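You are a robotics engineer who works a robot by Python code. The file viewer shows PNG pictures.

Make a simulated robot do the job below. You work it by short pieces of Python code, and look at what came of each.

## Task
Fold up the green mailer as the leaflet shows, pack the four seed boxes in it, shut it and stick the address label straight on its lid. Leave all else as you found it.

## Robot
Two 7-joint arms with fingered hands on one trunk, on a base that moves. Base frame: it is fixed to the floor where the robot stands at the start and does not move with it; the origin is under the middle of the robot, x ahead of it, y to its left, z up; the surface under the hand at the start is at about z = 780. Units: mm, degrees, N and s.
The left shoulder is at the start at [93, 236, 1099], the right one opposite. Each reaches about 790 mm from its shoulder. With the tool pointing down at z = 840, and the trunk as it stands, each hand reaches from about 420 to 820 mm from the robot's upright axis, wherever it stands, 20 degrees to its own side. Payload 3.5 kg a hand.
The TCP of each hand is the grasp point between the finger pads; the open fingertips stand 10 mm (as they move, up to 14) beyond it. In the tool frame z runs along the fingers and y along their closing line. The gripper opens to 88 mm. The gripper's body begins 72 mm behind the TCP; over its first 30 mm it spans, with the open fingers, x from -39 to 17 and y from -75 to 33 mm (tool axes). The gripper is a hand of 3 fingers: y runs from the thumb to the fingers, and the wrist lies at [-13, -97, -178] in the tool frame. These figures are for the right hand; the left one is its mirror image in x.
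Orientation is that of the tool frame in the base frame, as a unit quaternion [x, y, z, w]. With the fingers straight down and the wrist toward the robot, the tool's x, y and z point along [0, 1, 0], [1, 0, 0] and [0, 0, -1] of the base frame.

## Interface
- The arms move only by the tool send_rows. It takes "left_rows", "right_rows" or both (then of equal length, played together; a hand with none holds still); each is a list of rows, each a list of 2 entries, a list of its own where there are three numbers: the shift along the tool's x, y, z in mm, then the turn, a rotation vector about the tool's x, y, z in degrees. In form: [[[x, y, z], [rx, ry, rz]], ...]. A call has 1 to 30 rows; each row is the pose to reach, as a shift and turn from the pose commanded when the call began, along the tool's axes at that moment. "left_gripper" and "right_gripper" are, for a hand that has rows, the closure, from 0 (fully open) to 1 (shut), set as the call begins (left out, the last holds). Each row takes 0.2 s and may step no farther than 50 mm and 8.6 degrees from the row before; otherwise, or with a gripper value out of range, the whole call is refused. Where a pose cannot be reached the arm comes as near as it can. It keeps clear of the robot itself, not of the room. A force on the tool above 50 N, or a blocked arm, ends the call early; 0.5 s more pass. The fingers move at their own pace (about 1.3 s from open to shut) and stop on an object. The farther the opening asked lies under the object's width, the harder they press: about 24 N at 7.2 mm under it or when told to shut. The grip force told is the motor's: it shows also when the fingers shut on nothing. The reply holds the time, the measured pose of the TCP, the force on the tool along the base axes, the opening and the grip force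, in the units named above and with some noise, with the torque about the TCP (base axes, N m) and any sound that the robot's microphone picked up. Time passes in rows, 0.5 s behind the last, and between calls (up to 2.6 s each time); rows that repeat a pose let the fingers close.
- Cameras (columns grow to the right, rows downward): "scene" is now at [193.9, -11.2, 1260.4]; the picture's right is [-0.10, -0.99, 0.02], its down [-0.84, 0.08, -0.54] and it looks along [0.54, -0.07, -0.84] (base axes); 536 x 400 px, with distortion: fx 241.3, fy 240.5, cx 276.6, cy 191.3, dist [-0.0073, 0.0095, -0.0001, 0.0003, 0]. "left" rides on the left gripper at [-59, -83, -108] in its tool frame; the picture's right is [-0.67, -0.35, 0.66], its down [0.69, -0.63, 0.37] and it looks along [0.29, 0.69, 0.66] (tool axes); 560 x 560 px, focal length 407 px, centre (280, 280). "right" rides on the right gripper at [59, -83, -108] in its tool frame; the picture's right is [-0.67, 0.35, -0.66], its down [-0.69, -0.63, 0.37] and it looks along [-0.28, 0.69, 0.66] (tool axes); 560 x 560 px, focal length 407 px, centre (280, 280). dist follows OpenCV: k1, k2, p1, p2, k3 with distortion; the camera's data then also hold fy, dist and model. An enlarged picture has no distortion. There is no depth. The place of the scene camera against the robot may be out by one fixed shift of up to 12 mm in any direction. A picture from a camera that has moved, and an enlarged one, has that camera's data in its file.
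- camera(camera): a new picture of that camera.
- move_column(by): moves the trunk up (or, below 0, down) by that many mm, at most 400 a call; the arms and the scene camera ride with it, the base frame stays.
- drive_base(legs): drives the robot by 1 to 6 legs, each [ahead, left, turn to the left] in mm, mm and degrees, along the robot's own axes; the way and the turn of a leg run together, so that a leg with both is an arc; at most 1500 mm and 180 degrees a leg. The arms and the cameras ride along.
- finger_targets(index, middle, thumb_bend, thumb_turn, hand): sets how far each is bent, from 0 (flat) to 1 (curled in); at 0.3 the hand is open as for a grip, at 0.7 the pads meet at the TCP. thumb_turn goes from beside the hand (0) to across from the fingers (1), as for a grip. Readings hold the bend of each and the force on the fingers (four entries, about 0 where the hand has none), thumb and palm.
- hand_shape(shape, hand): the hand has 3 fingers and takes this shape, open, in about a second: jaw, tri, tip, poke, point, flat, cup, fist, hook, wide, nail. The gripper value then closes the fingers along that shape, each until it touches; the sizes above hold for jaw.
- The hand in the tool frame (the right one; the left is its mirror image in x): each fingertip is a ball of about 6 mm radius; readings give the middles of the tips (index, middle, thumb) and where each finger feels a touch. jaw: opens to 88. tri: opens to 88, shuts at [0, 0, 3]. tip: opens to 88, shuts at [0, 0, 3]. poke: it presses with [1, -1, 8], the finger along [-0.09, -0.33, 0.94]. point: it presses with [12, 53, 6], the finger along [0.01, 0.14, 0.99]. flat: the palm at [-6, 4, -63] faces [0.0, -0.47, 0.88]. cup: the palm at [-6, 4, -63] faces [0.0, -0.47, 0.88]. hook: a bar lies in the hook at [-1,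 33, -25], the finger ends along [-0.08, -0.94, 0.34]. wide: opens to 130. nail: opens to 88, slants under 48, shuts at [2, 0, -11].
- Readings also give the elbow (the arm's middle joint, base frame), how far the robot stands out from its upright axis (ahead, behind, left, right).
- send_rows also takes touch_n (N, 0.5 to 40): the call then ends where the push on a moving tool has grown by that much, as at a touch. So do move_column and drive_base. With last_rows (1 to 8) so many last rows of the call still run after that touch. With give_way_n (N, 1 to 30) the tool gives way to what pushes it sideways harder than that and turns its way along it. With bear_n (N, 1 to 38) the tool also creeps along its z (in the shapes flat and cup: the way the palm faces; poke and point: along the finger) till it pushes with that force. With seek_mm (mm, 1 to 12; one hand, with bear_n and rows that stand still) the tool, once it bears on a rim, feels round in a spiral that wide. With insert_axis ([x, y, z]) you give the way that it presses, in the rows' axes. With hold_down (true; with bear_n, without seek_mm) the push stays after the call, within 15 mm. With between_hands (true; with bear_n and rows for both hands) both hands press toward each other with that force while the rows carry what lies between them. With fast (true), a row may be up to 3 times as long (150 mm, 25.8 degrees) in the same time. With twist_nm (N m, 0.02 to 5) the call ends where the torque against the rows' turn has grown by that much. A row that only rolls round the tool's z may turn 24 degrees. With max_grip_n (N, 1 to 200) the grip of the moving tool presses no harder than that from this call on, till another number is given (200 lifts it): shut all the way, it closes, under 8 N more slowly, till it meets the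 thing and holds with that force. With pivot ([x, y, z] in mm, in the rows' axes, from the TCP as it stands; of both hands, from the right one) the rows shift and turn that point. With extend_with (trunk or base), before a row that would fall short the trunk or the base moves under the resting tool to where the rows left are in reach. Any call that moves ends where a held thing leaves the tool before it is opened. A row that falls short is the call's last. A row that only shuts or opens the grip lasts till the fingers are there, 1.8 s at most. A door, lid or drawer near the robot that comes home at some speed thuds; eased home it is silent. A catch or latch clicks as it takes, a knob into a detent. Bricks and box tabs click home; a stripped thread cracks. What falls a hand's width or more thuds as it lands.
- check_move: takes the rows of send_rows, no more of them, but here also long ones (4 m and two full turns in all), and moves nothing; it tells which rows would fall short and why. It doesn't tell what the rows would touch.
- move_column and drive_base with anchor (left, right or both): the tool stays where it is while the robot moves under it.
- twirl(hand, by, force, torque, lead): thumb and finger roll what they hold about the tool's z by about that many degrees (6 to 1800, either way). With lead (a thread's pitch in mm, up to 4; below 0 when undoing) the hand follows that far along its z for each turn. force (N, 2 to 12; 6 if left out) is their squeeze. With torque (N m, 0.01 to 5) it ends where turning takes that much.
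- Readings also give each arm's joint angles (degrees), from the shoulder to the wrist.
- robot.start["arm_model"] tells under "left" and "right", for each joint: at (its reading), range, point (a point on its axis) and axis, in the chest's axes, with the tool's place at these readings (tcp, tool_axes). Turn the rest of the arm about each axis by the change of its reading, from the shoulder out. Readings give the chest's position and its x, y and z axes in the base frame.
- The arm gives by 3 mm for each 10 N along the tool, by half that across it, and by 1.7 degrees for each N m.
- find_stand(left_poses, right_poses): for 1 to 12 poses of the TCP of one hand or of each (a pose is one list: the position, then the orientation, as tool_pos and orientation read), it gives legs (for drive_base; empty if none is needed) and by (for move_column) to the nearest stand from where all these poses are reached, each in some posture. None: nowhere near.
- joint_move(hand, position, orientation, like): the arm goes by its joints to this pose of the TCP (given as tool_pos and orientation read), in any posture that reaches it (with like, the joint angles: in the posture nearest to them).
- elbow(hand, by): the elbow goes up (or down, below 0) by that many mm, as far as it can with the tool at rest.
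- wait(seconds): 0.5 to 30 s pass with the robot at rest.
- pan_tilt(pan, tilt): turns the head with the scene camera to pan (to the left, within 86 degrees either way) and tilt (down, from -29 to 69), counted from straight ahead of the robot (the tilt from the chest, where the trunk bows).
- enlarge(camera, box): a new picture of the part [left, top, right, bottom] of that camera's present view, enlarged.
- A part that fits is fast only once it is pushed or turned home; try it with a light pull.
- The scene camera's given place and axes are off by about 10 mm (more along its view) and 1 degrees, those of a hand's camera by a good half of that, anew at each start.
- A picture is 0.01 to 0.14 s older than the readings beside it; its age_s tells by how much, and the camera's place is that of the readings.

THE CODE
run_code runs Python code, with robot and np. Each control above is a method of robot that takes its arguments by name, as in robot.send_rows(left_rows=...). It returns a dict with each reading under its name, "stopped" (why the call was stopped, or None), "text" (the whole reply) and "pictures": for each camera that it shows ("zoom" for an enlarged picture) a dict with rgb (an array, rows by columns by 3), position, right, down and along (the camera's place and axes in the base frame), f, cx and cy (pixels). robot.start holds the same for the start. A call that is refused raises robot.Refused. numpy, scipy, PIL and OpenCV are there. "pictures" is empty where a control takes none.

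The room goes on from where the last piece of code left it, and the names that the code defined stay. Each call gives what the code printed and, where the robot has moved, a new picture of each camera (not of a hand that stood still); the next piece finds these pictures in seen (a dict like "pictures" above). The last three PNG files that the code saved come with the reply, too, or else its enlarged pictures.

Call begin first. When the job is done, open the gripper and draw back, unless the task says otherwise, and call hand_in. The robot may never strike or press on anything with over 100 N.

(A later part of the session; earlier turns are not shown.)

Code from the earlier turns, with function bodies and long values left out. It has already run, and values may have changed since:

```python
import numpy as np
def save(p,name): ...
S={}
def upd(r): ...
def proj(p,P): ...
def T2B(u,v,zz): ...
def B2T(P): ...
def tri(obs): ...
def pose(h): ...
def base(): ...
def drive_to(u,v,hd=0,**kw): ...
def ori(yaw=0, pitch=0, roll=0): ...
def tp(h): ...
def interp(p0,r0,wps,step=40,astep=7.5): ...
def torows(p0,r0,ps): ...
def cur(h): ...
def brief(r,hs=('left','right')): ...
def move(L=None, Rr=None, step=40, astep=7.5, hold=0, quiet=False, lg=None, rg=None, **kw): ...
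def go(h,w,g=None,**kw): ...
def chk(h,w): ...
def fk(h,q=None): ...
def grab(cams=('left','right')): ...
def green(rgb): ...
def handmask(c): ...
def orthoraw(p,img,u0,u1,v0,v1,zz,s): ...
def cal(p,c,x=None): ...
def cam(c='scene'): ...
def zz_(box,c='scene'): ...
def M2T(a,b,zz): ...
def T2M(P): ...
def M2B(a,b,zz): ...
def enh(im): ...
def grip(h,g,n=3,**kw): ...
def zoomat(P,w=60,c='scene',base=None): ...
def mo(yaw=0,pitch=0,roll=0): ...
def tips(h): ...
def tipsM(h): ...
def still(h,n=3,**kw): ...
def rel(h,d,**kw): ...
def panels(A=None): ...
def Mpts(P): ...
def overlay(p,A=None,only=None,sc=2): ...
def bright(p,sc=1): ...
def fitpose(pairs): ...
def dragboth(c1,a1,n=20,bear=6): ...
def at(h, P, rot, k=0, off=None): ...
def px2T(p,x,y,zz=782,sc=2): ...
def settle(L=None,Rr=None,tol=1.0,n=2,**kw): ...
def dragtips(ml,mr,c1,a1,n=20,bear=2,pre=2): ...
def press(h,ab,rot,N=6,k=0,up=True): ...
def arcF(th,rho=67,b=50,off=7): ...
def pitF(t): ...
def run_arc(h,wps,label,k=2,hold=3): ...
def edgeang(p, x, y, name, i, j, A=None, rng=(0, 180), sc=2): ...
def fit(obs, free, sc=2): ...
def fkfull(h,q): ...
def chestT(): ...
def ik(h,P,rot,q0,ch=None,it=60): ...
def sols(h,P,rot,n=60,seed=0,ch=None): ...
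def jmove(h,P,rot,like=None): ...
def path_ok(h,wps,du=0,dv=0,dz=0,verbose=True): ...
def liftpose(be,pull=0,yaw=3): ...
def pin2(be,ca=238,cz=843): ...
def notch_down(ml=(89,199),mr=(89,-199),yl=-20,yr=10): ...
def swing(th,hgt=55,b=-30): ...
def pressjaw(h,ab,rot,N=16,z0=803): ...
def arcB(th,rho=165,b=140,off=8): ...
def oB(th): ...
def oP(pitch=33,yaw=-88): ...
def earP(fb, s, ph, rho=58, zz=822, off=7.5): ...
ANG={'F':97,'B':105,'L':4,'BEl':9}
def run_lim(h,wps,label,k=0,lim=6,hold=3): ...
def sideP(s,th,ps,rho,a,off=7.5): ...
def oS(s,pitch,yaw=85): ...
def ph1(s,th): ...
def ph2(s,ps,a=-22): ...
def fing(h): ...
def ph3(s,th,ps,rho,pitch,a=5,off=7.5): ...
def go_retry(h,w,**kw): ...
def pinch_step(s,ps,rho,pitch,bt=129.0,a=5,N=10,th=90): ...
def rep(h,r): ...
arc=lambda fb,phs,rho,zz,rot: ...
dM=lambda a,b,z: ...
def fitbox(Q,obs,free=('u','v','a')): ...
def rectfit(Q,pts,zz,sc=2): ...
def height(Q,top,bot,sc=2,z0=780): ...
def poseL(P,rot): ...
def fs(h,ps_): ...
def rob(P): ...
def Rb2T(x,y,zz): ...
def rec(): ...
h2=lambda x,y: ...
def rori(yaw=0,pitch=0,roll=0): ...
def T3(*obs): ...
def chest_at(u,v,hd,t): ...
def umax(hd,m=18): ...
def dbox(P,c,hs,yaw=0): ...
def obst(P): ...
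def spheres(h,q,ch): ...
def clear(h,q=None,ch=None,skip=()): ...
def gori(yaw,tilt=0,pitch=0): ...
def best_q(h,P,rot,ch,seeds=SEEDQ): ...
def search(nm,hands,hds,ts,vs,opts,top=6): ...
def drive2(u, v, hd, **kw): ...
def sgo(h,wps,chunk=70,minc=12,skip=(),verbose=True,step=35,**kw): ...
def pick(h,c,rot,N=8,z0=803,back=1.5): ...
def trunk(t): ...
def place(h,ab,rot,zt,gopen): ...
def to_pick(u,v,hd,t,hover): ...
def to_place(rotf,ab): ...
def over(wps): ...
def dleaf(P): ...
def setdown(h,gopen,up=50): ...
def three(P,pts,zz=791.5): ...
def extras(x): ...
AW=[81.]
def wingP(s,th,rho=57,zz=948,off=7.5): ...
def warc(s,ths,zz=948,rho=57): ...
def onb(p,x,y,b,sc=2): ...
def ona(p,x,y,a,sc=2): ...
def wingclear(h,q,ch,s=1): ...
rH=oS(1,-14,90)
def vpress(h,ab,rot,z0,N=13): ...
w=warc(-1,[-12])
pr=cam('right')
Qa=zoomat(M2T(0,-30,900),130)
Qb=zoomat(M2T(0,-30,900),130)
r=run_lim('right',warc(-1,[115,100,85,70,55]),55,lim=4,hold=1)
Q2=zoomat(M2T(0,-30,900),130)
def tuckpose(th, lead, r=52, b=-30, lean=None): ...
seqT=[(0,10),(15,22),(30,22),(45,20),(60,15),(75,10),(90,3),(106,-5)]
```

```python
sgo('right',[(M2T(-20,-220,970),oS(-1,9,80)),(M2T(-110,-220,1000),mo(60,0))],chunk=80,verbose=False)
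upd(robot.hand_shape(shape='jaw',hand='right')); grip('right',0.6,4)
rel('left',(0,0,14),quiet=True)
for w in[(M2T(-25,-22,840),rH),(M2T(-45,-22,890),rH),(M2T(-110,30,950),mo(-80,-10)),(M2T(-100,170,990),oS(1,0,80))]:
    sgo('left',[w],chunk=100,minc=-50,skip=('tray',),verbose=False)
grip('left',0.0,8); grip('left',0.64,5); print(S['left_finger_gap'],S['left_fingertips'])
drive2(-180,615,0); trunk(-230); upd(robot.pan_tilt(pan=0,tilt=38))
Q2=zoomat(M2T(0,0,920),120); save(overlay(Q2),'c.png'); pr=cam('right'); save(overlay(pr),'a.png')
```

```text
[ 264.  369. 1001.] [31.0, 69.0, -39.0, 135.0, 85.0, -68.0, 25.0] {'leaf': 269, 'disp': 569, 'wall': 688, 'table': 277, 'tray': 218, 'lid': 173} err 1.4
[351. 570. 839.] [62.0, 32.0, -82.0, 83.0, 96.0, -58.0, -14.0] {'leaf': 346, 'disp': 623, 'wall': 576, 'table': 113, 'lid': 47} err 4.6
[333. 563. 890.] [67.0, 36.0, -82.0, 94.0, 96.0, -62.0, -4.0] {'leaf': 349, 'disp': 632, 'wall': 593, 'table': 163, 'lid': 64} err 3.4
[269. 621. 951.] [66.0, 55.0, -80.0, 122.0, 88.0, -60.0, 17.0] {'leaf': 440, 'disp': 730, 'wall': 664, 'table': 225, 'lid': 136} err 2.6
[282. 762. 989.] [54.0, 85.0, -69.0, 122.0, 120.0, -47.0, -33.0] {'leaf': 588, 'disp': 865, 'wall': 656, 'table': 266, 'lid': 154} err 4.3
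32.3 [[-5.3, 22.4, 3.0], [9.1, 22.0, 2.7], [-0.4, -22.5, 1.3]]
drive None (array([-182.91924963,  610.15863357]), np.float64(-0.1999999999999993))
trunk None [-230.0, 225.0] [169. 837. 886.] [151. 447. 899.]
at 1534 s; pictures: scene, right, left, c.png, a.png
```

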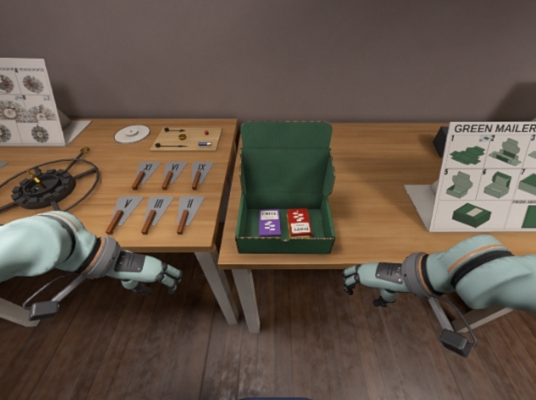

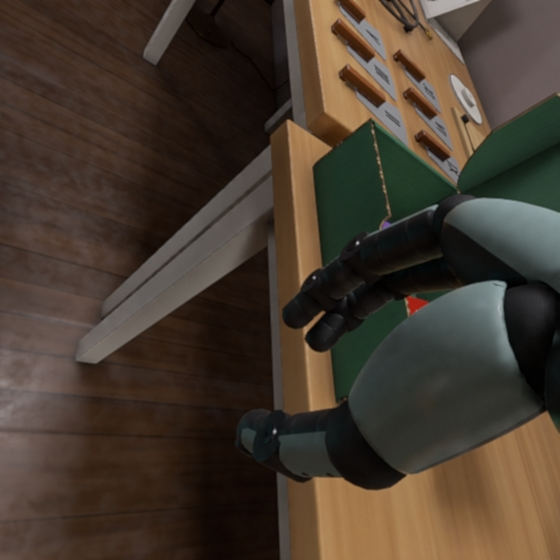

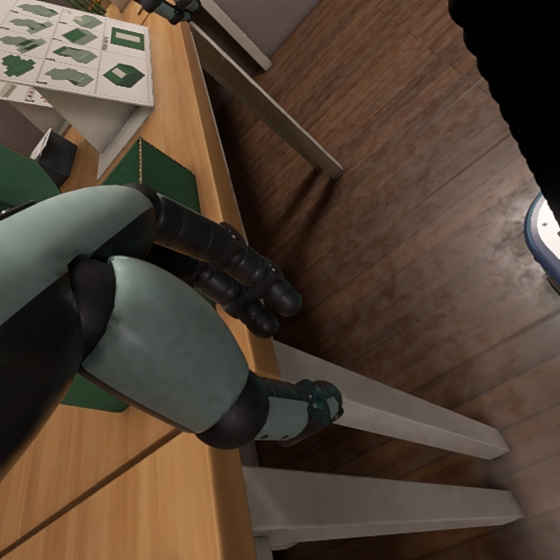

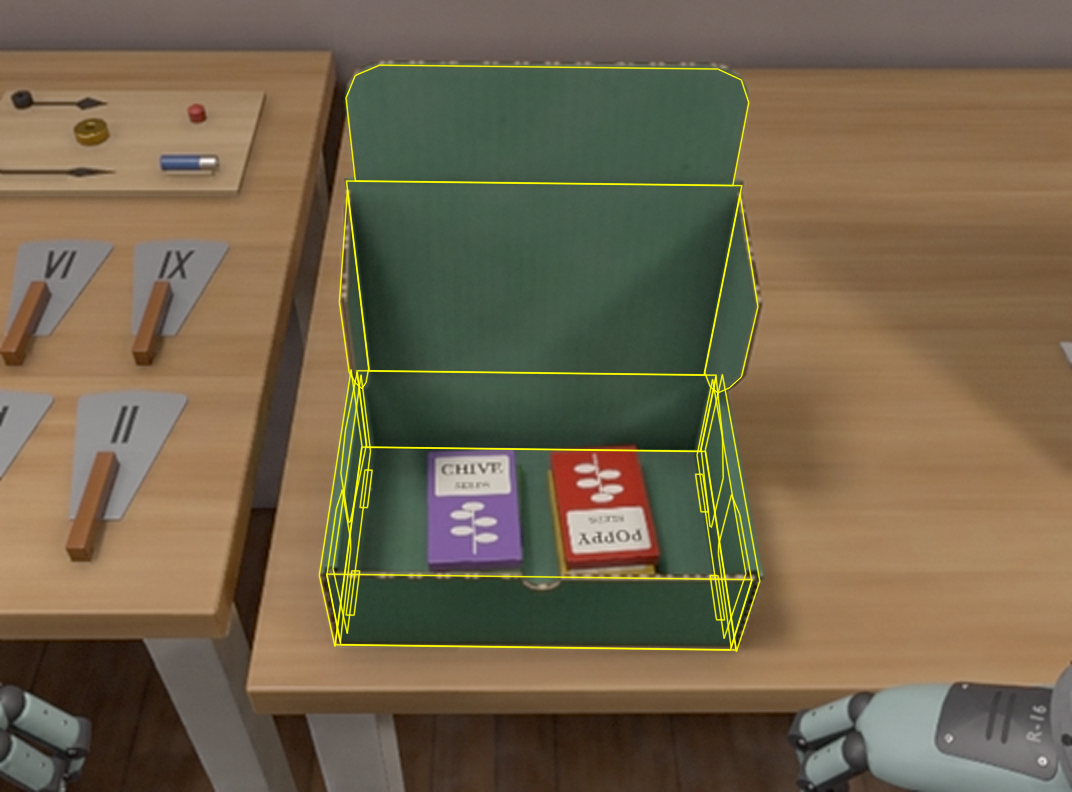

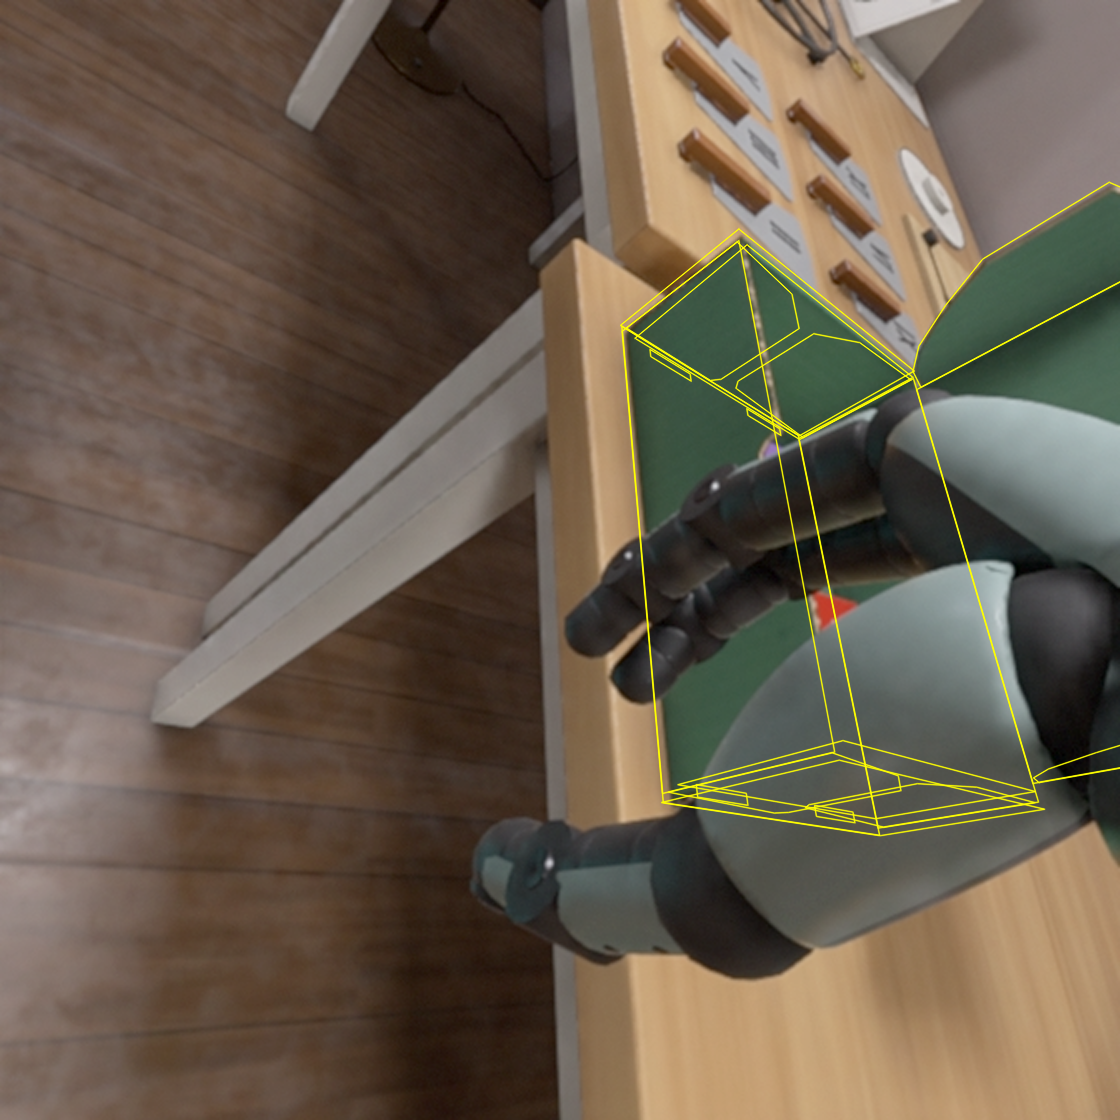

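```python
rL=oS(1,0,90)
r=go('left',[(M2T(-110,150,900),rL),(M2T(-45,118,895),rL)],quiet=True,step=30); settle(L=(M2T(-45,118,895),rL))
r=go('left',[(M2T(-45,118,832),rL)],quiet=True,step=10,touch_n=3); extras(r); settle(L=(M2T(-45,118,832),rL))
if not r['stopped']:
    r=grip('left',1.0,7,max_grip_n=10); rep('left',r)
    r=upd(robot.send_rows(left_rows=[[[0,0,0],[0,0,0]]]*6,bear_n=5,hold_down=True)); rep('left',r)
P0,r0=tuckpose(0,10)
sgo('right',[((230,470,1060),mo(35,5)),(P0+dM(-60,0,75),r0),(P0+dM(2,0,55),r0)],chunk=90,verbose=False,skip=('lid',))
settle(Rr=(P0+dM(2,0,55),r0))
print(tipsM('right')); pr=cam('right'); save(overlay(pr),'a.png')
```

```text
[[110.4, 828.6], [110.9, 827.7], [129.1, 829.7]] gap 4.4 [6.6, 3.5, 0.0, 0.0, 9.6, 0.0] [-0.2 -0.5 -0. ] None
[[113.2, 828.0], [112.0, 826.7], [130.1, 828.7]] gap 4.3 [7.2, 3.9, 0.1, 0.1, 10.6, 0.0] [-0.2 -0.4  3.6] None
[ 463.  551. 1118.] [98.0, 39.0, -61.0, 79.0, 84.0, -97.0, 90.0] {'leaf': 341, 'disp': 638, 'wall': 504, 'table': 381, 'tray': 315} err 6.5
[[ 109.2  -24.  1118.3]
 [ 109.6  -39.9 1118.4]
 [  61.8  -30.1 1112.9]]
at 1554 s; pictures: scene, right, left, a.png
```

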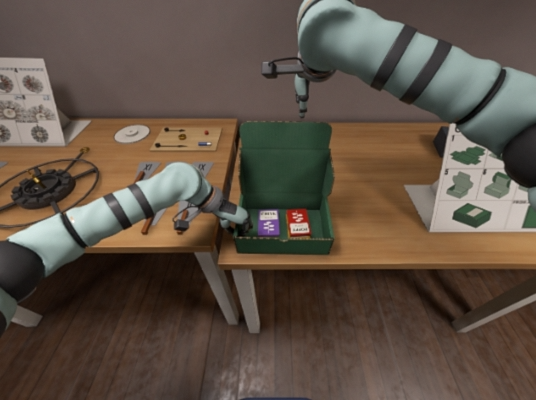

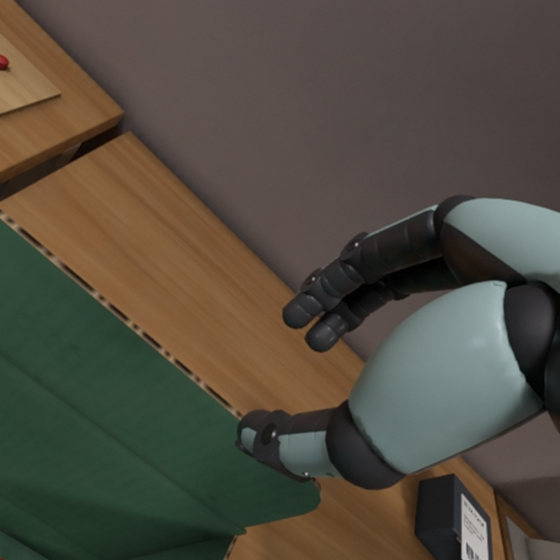

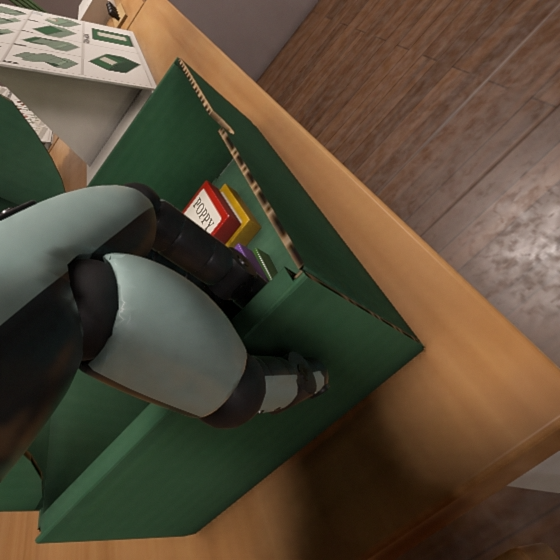

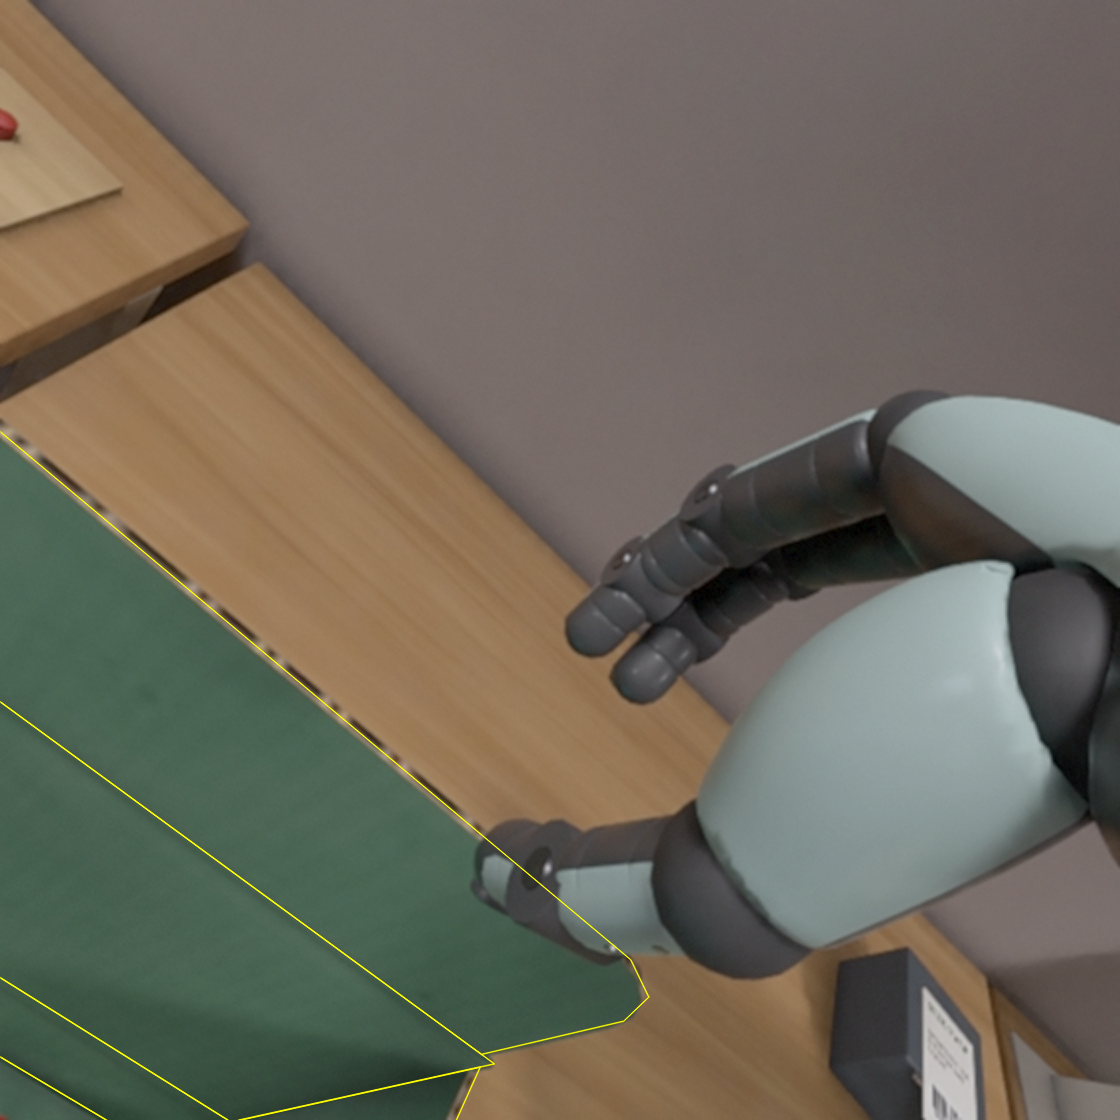

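```python
r=go('right',[(P0+dM(1,0,0),r0)],quiet=True,step=10,touch_n=3); extras(r); settle(Rr=(P0+dM(1,0,0),r0))
r=grip('right',1.0,7,max_grip_n=14); print(tipsM('right').tolist(),S['right_finger forces'],S['right_finger_gap'],B2T(S['right_mean force']).round(1))
def tstep(lst,lim=12):
    r=go_retry('right',[tuckpose(*x) for x in lst],quiet=True,step=6,astep=4,hold=3,touch_n=lim)
    print(lst[-1],tipsM('right')[:,[0,2]].tolist(),S['right_finger forces'],S['right_finger_gap'],'F',B2T(S['right_mean force']).round(1),'T',B2T(S['right_wrist_torque']).round(2),'L',B2T(S['left_mean force']).round(1)); extras(r); return r
for l in([(7,18),(15,22)],[(22,22),(30,22)],[(38,21),(45,20)]):
    r=tstep(l)
    if r['stopped']: break
ANG.update(T=45,L=-6.8)
Q2=zoomat(M2T(0,0,950),120); save(overlay(Q2),'c.png'); pr=cam('right'); save(overlay(pr),'a.png')
```

```text
[[90.7, -24.4, 1059.3], [89.4, -38.3, 1058.9], [79.9, -29.5, 1058.8]] [6.7, 6.7, 0.1, 0.1, 13.5, 0.0] 0.0 [ 0.   0.1 -0.1]
(15, 22) [[82.3, 1061.0], [81.3, 1059.9], [71.8, 1056.0]] [10.8, 7.2, 0.0, 0.1, 18.0, 0.0] 0.0 F [-1.2 -0.6  1.8] T [-0.02  0.16 -0.01] L [ 0.3 -0.3  5. ]
(30, 22) [[79.2, 1061.9], [79.1, 1058.5], [70.9, 1054.4]] [12.5, 7.9, 0.1, 0.0, 20.3, 0.0] 0.0 F [-1.8 -0.3  6.3] T [0.02 0.24 0.04] L [ 0.6 -0.2  5. ]
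(45, 20) [[71.8, 1054.9], [72.0, 1053.6], [66.0, 1047.3]] [9.2, 10.0, 0.1, 0.1, 15.4, 0.0] 0.0 F [-1.2  4.2 10. ] T [-0.09  0.03  0.11] L [ 1.5 -2.2  4.2]
at 1566 s; pictures: scene, right, c.png, a.png
```

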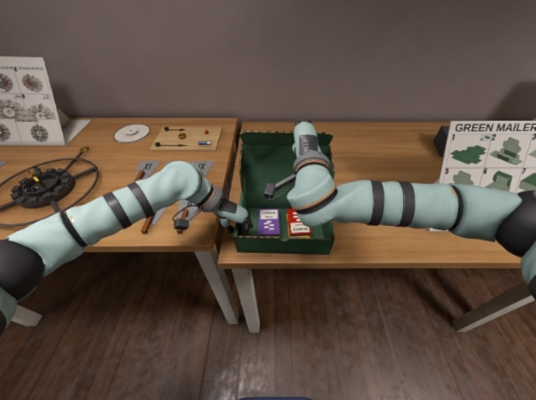

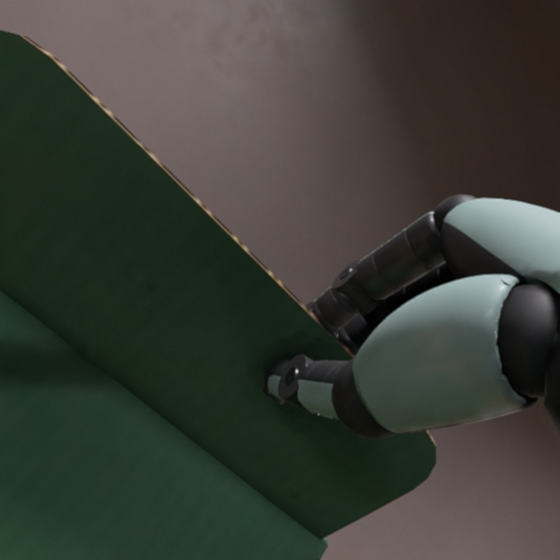

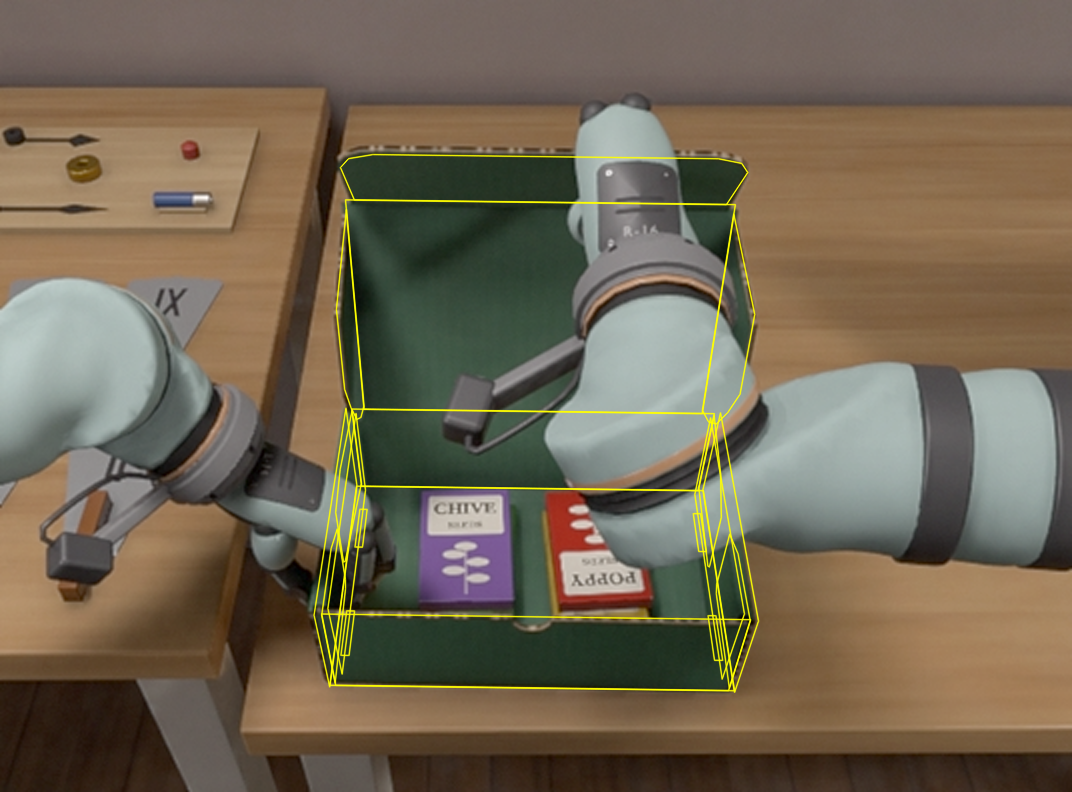

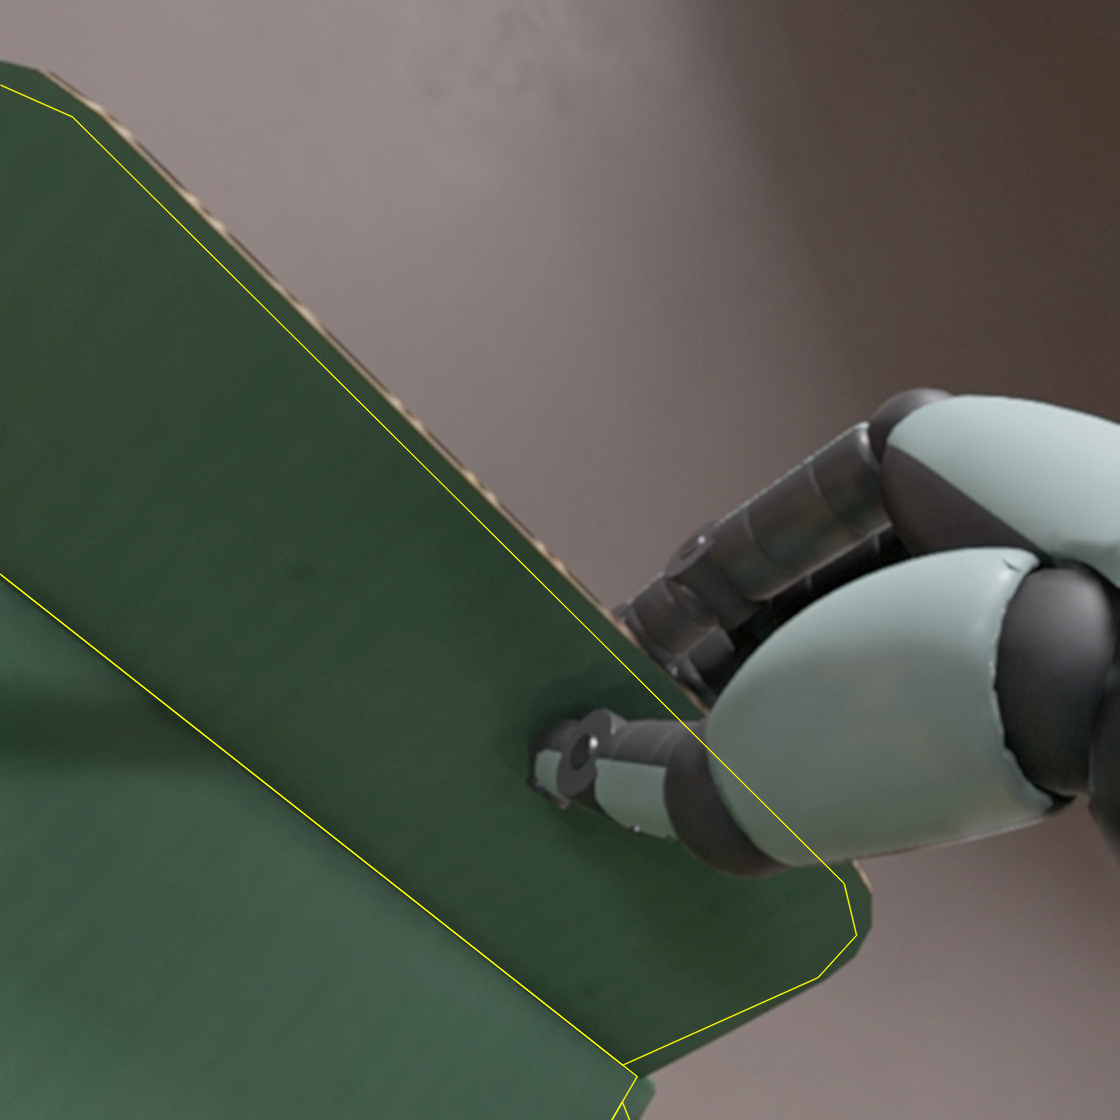

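```python
for l in([(52,18),(60,15)],[(68,12),(75,10)],[(83,6),(90,3)]):
    r=tstep(l)
    if r['stopped']: break
ANG.update(T=90,L=-11.3)
Q2=zoomat(M2T(0,0,950),120); save(overlay(Q2),'c.png'); pr=cam('right'); save(overlay(pr),'a.png'); print(S['right_joint angles'],clear('right'))
```

```text
(60, 15) [[69.1, 1039.3], [71.2, 1039.1], [64.6, 1031.5]] [8.1, 9.7, 0.0, 0.0, 13.2, 0.0] 0.0 F [-1.   5.   7.1] T [-0.04 -0.01  0.06] L [ 1.  -2.2  4.9]
(75, 10) [[64.3, 1032.2], [66.4, 1032.2], [61.2, 1022.8]] [7.9, 9.6, 0.0, 0.0, 13.1, 0.1] 0.0 F [-1.1  6.9  5.5] T [-0.07 -0.03  0.03] L [ 1.9 -2.8  5.7]
(90, 3) [[62.6, 1016.9], [63.3, 1017.3], [60.9, 1006.7]] [6.9, 9.8, 0.1, 0.0, 12.5, 0.0] 0.0 F [-1.3  0.2  4.7] T [-0.02 -0.02 -0.02] L [ 1.3 -0.5  5.1]
[69.5, 33.6, -82.9, 93.1, -19.2, -105.0, 143.2] {'leaf': 279, 'disp': 582, 'wall': 606, 'table': 123, 'tray': 57, 'lid': 76}
at 1571 s; pictures: scene, right, c.png, a.png
```

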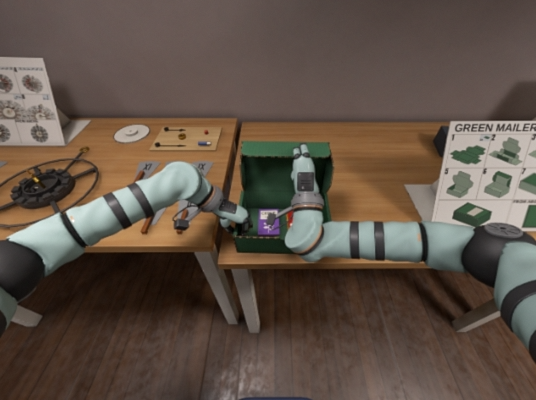

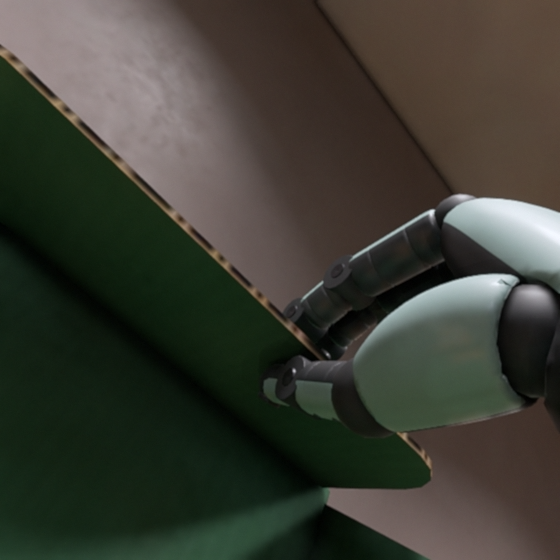

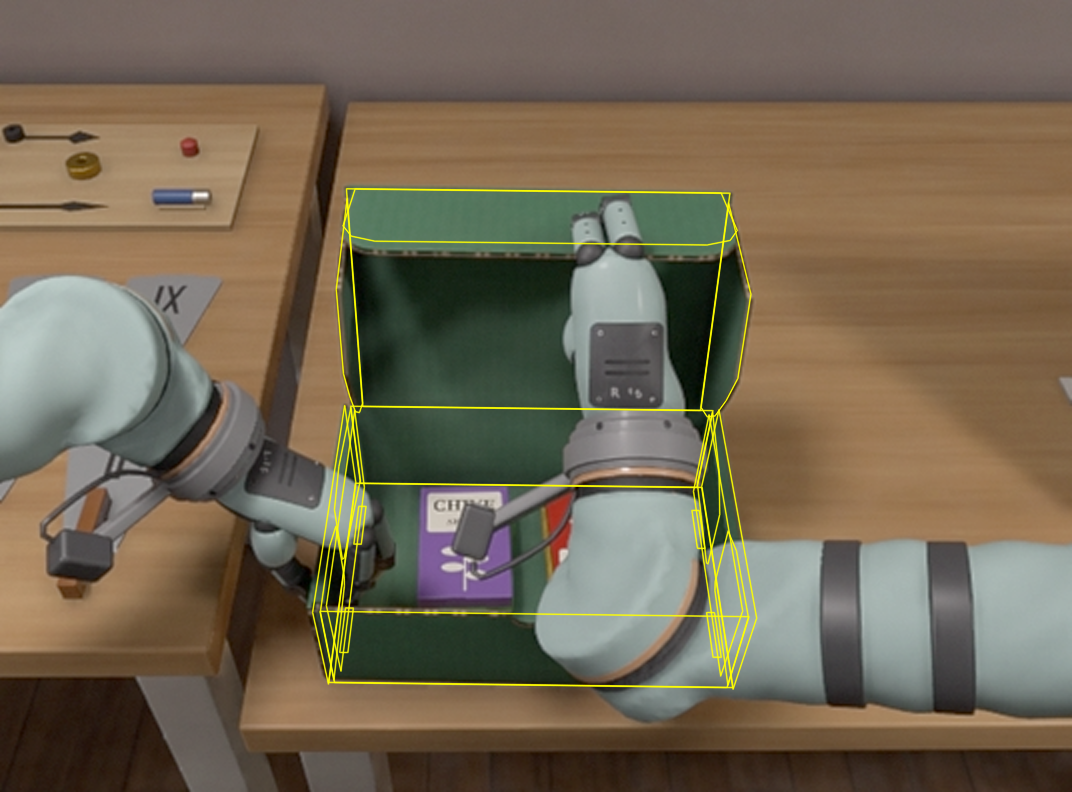

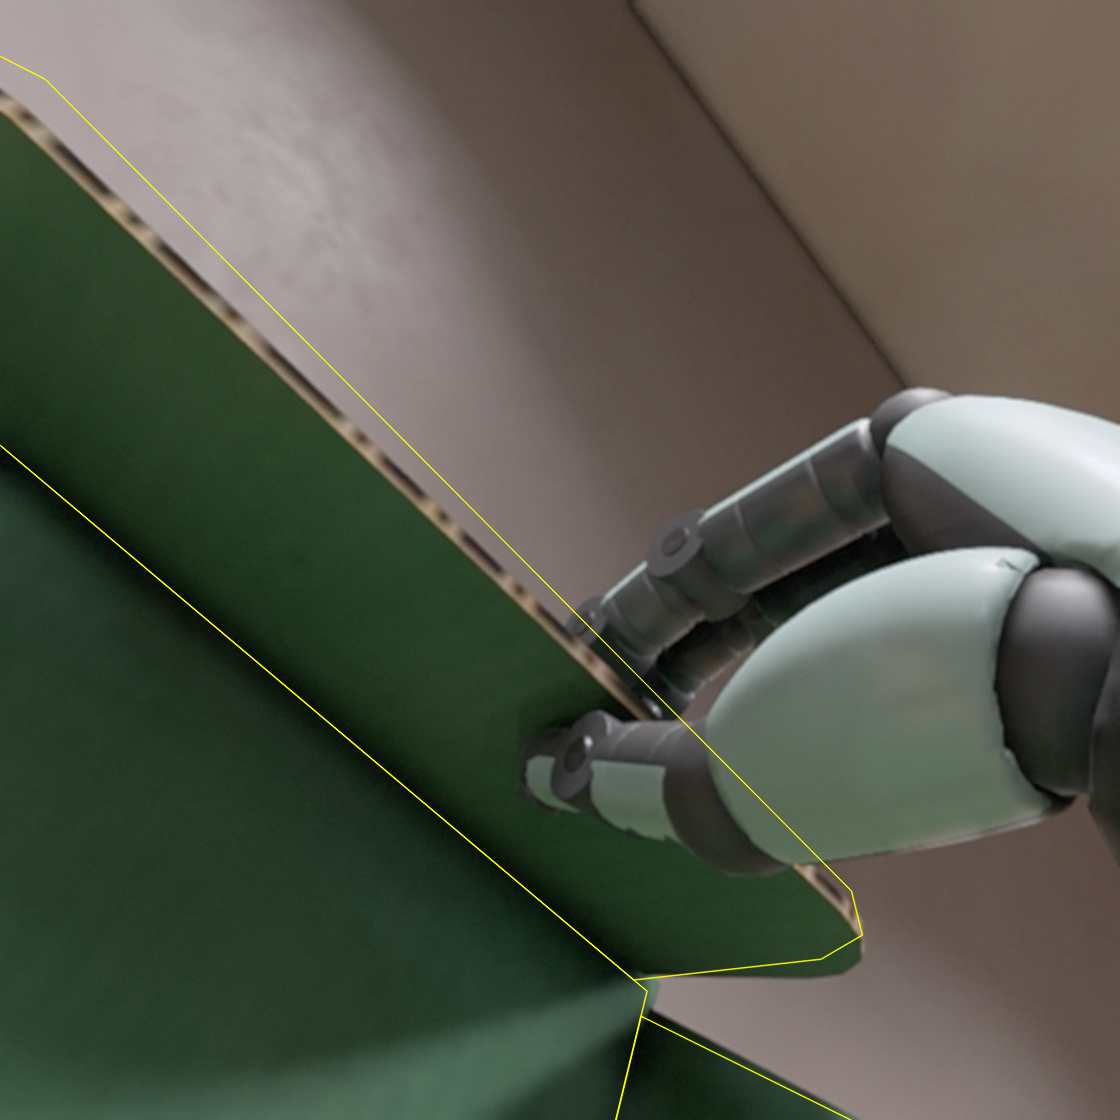

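```python
fit([(pr,'T',(3,4),280,362),(pr,'T',(3,4),500,578),(pr,'T',(0,7),300,695),(Q2,'T',(3,4),500,255),(Q2,'L',(1,2),500,189)],['L','T'])
r=tstep([(94,0),(98,-2)])
pr=cam('right'); ANG.update(T=103,L=-12.5); save(overlay(pr),'a.png')
```

```text
{'L': np.float64(-11.0), 'T': np.float64(95.2)} res [-0.1  0.2  0.1 -0.1  0.8]
(98, -2) [[62.7, 1010.7], [62.6, 1011.8], [61.0, 1000.7]] [6.6, 10.5, 0.0, 0.1, 12.9, 0.0] 0.0 F [-1.5  1.1  4.4] T [-0.07 -0.03 -0.01] L [ 2.3 -1.9  4.2]
at 1572 s; pictures: scene, right, a.png
```

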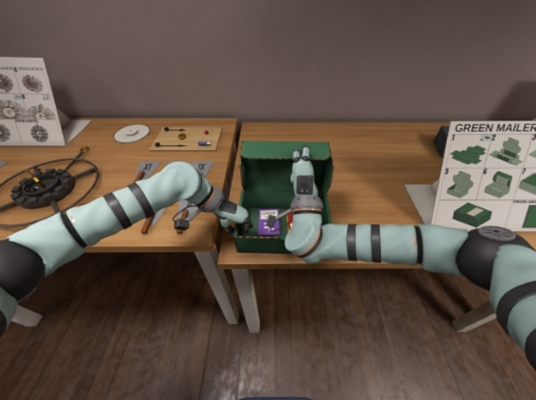

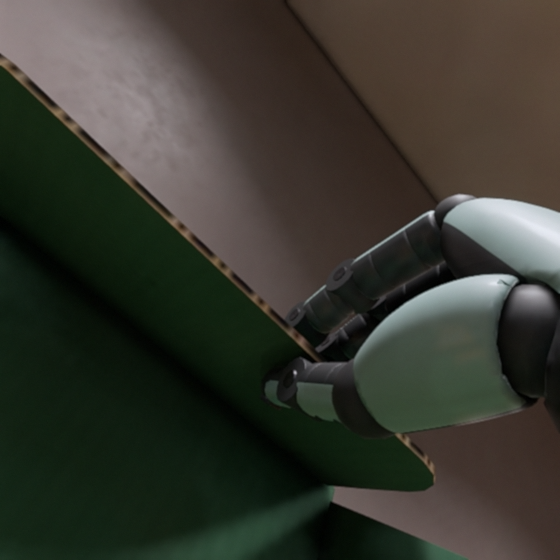

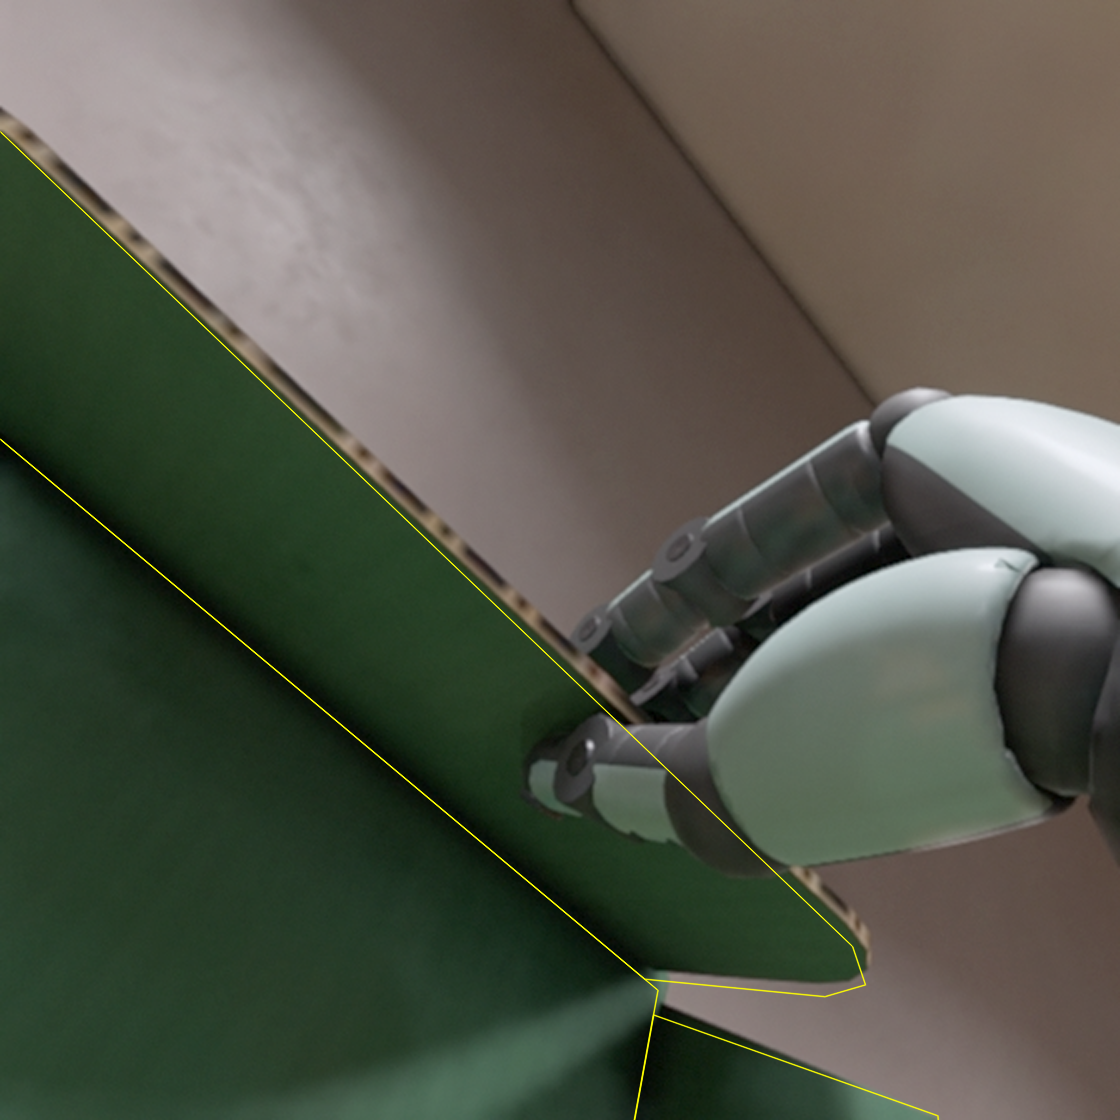

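```python
r=go_retry('right',[tuckpose(88,0,lean=9),tuckpose(76,0,lean=4),tuckpose(62,0,lean=0)],quiet=True,step=6,astep=4,hold=3,touch_n=10); print(B2T(S['right_mean force']).round(1)); extras(r)
grip('right',0.6,4)
p,rr=tp('right'); go('right',[(p+rr.apply([0,0,-60]),rr)],quiet=True,step=15)
sgo('right',[(M2T(-70,-110,1070),mo(35,30)),(M2T(20,-260,1020),mo(85,20))],chunk=80,verbose=False,skip=('lid',))
ANG.update(T=62,L=0)
Q2=zoomat(M2T(0,0,950),120); save(overlay(Q2),'c.png'); pr=cam('right'); save(overlay(pr),'a.png')
```

```text
[ 0.4 -1.2  0.3]
[ 395.  327. 1021.] [108.0, 64.0, -129.0, 58.0, -13.0, 88.0, 47.0] {'leaf': 109, 'disp': 412, 'wall': 544, 'table': 291, 'tray': 264} err 1.8
at 1586 s; pictures: scene, right, c.png, a.png
```

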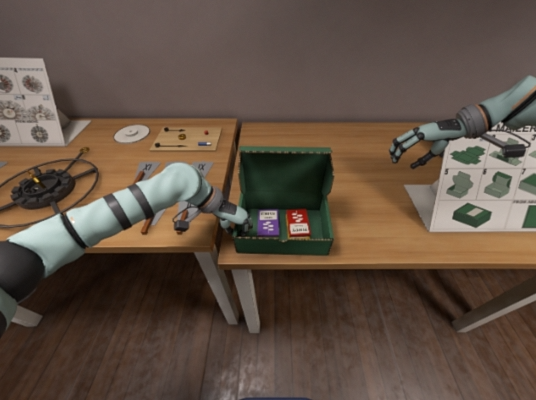

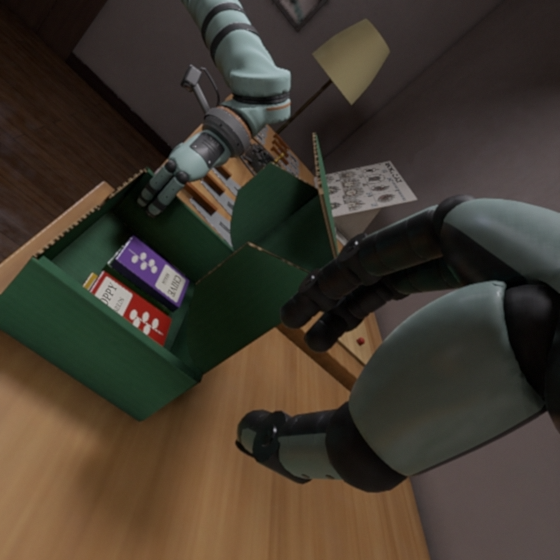

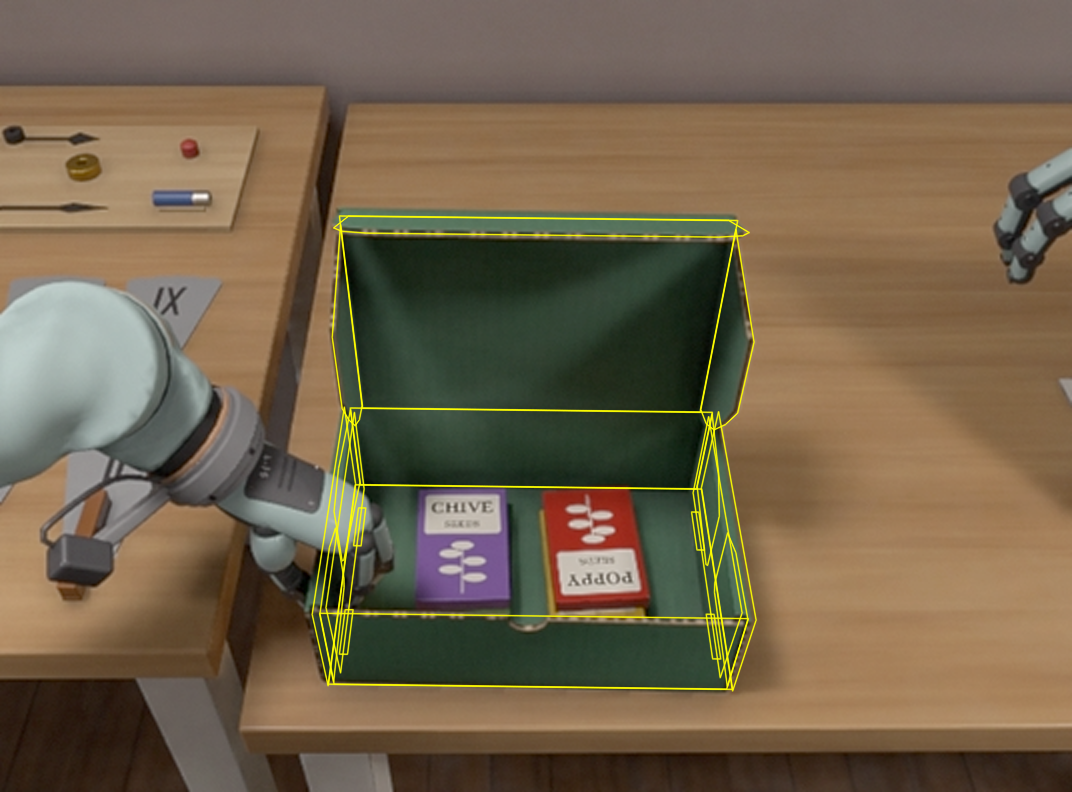

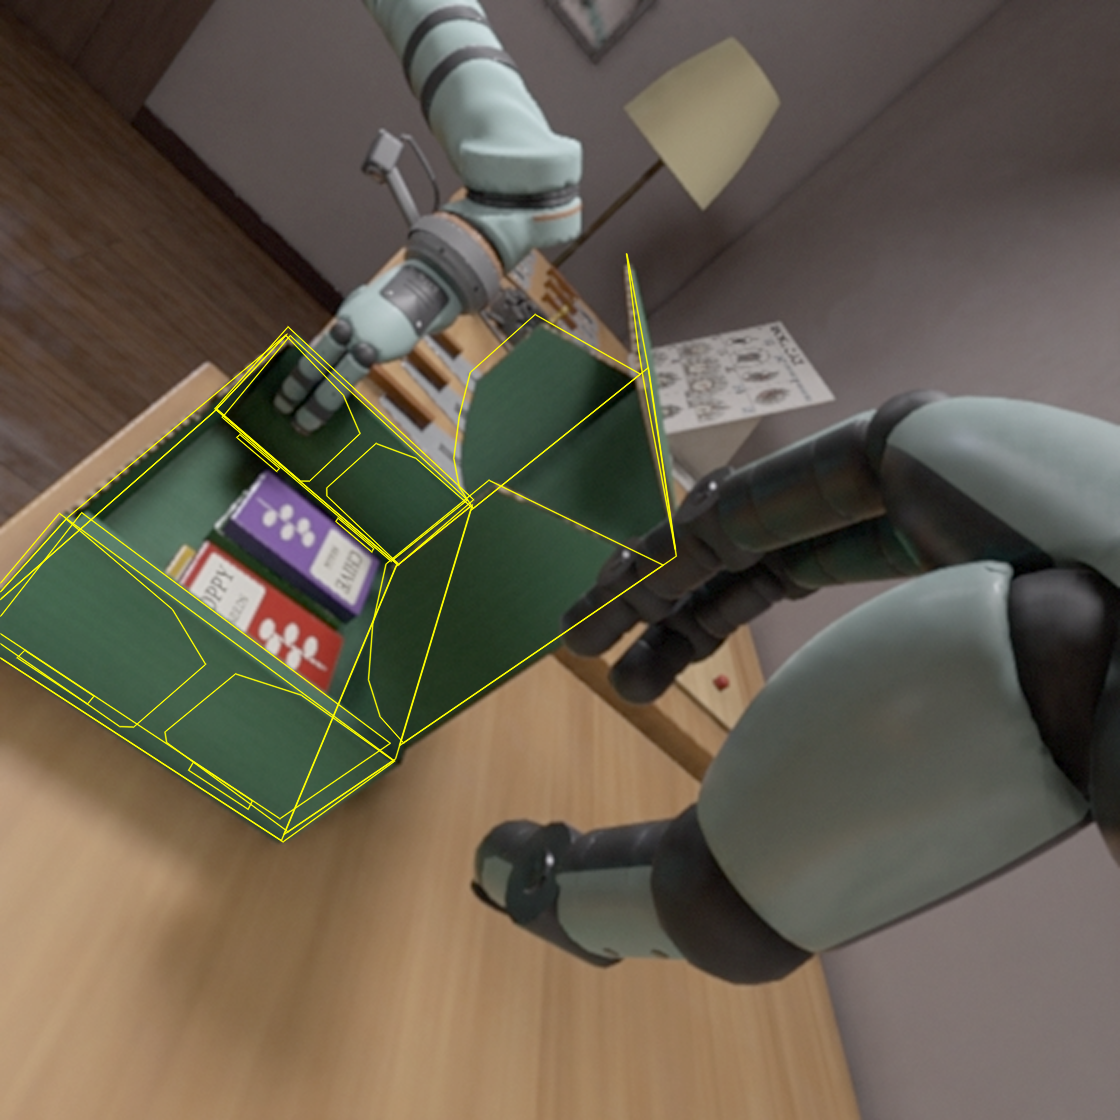

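```python
ANG.update(T=63,L=-1)
grip('left',0.62,4); go('left',[(M2T(-45,120,895),rL),(M2T(-20,260,910),rL)],quiet=True,step=25)
sgo('right',[((200,330,1080),mo(50,10))],verbose=False)
q1,ok,_=ik('right',(210,380,1100),mo(25,0),[60,60,-50,110,90,-80,50]); print(ok,q1.round(),S['right_joint angles'])
jmove('right',(210,380,1100),mo(25,0),like=q1)
HG=[79.5,857.]
def lidP(ph,s,off=7):
    t=np.radians(ph); return np.array(HG)+s*np.array([-np.sin(t),np.cos(t)])+off*np.array([np.cos(t),np.sin(t)])
def tuckP(ph,th,r,off=7):
    t=np.radians(ph+th); return lidP(ph,150,0)+r*np.array([-np.sin(t),np.cos(t)])+off*np.array([np.cos(t),np.sin(t)])
def notch(ph,th,r=42,s=122,pmin=-28,b=-5,D=None):
    Th=tuckP(ph,th,r); Fi=lidP(ph,s); d=Fi-Th; pit=max(pmin,np.degrees(np.arctan2(d[1],d[0]))); D=D or np.linalg.norm(d)
    rot=mo(0,pit); return (M2T(Th[0],b,Th[1])-rot.apply([0,-D/2,3.0]),rot),D,pit
for u,t in((-110,-230),(-80,-260)):
    ch=chest_at(u,610,0,t); q=np.array(q1)
    for ph,th in((0,63),(20,68),(40,68),(56,66),(56,104),(68,100)):
        (P,rot),D,pit=notch(ph,th); q,ok,pts=ik('right',P,rot,q,ch,it=100); print(ph,th,round(D),round(pit),ok,q.round())
    q,ok,pts=ik('left',M2T(92,40,843),rL,S['left_joint angles'],ch,it=100); print('L',ok,q.round())
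```

```text
[ 200.  328. 1080.] [134.0, 119.0, -120.0, 132.0, -76.0, 52.0, 146.0] {'leaf': 344, 'disp': 641, 'wall': 763, 'table': 367, 'tray': 327, 'lid': 286} err 2.0
True [ 66.  96. -32. 136. 114. -81.  63.] [134.2, 119.1, -120.1, 131.9, -75.7, 51.7, 145.5]
right p [ 208.7  380.6 1100.4] z [-0.  0. -1.] y [ 0.91  0.42 -0.  ] F [-0.7  0.4 -0.4] gap 34.9 ff [0.0, 0.1, 0.0, 0.0, 0.0, 0.0] elb [ -32.   93. 1231.]
   stops so far : 1
[65.1, 96.6, -31.7, 136.7, 114.5, -80.4, 63.3]
0 63 67 -28 True [  96.   28.  -64.   63.  118. -115.   92.]
20 68 66 -28 True [  93.   35.  -66.   84.  118. -113.  105.]
40 68 66 -9 True [  89.   40.  -72.  111.   96. -109.  125.]
56 66 67 6 True [  87.   39.  -81.  124.   78. -116.  143.]
56 104 55 30 True [  83.   33.  -93.  127.   58. -135.  163.]
68 100 57 39 True [  76.   29.  -99.  124.   49. -147.  172.]
L True [ 74.  24. -58.  51. 121. -76. -40.]
0 63 67 -28 True [  91.   30.  -65.   71.  115. -112.   96.]
20 68 66 -28 True [  87.   35.  -68.   90.  114. -110.  108.]
40 68 66 -9 True [  84.   39.  -74.  115.   91. -108.  129.]
56 66 67 6 True [  82.   36.  -85.  126.   74. -118.  148.]
56 104 55 30 True [  77.   30.  -97.  126.   56. -139.  168.]
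68 100 57 39 True [  68.   26. -101.  122.   44. -149.  172.]
L True [ 68.  25. -59.  56. 117. -72. -40.]
at 1598 s; pictures: scene, right, left
```

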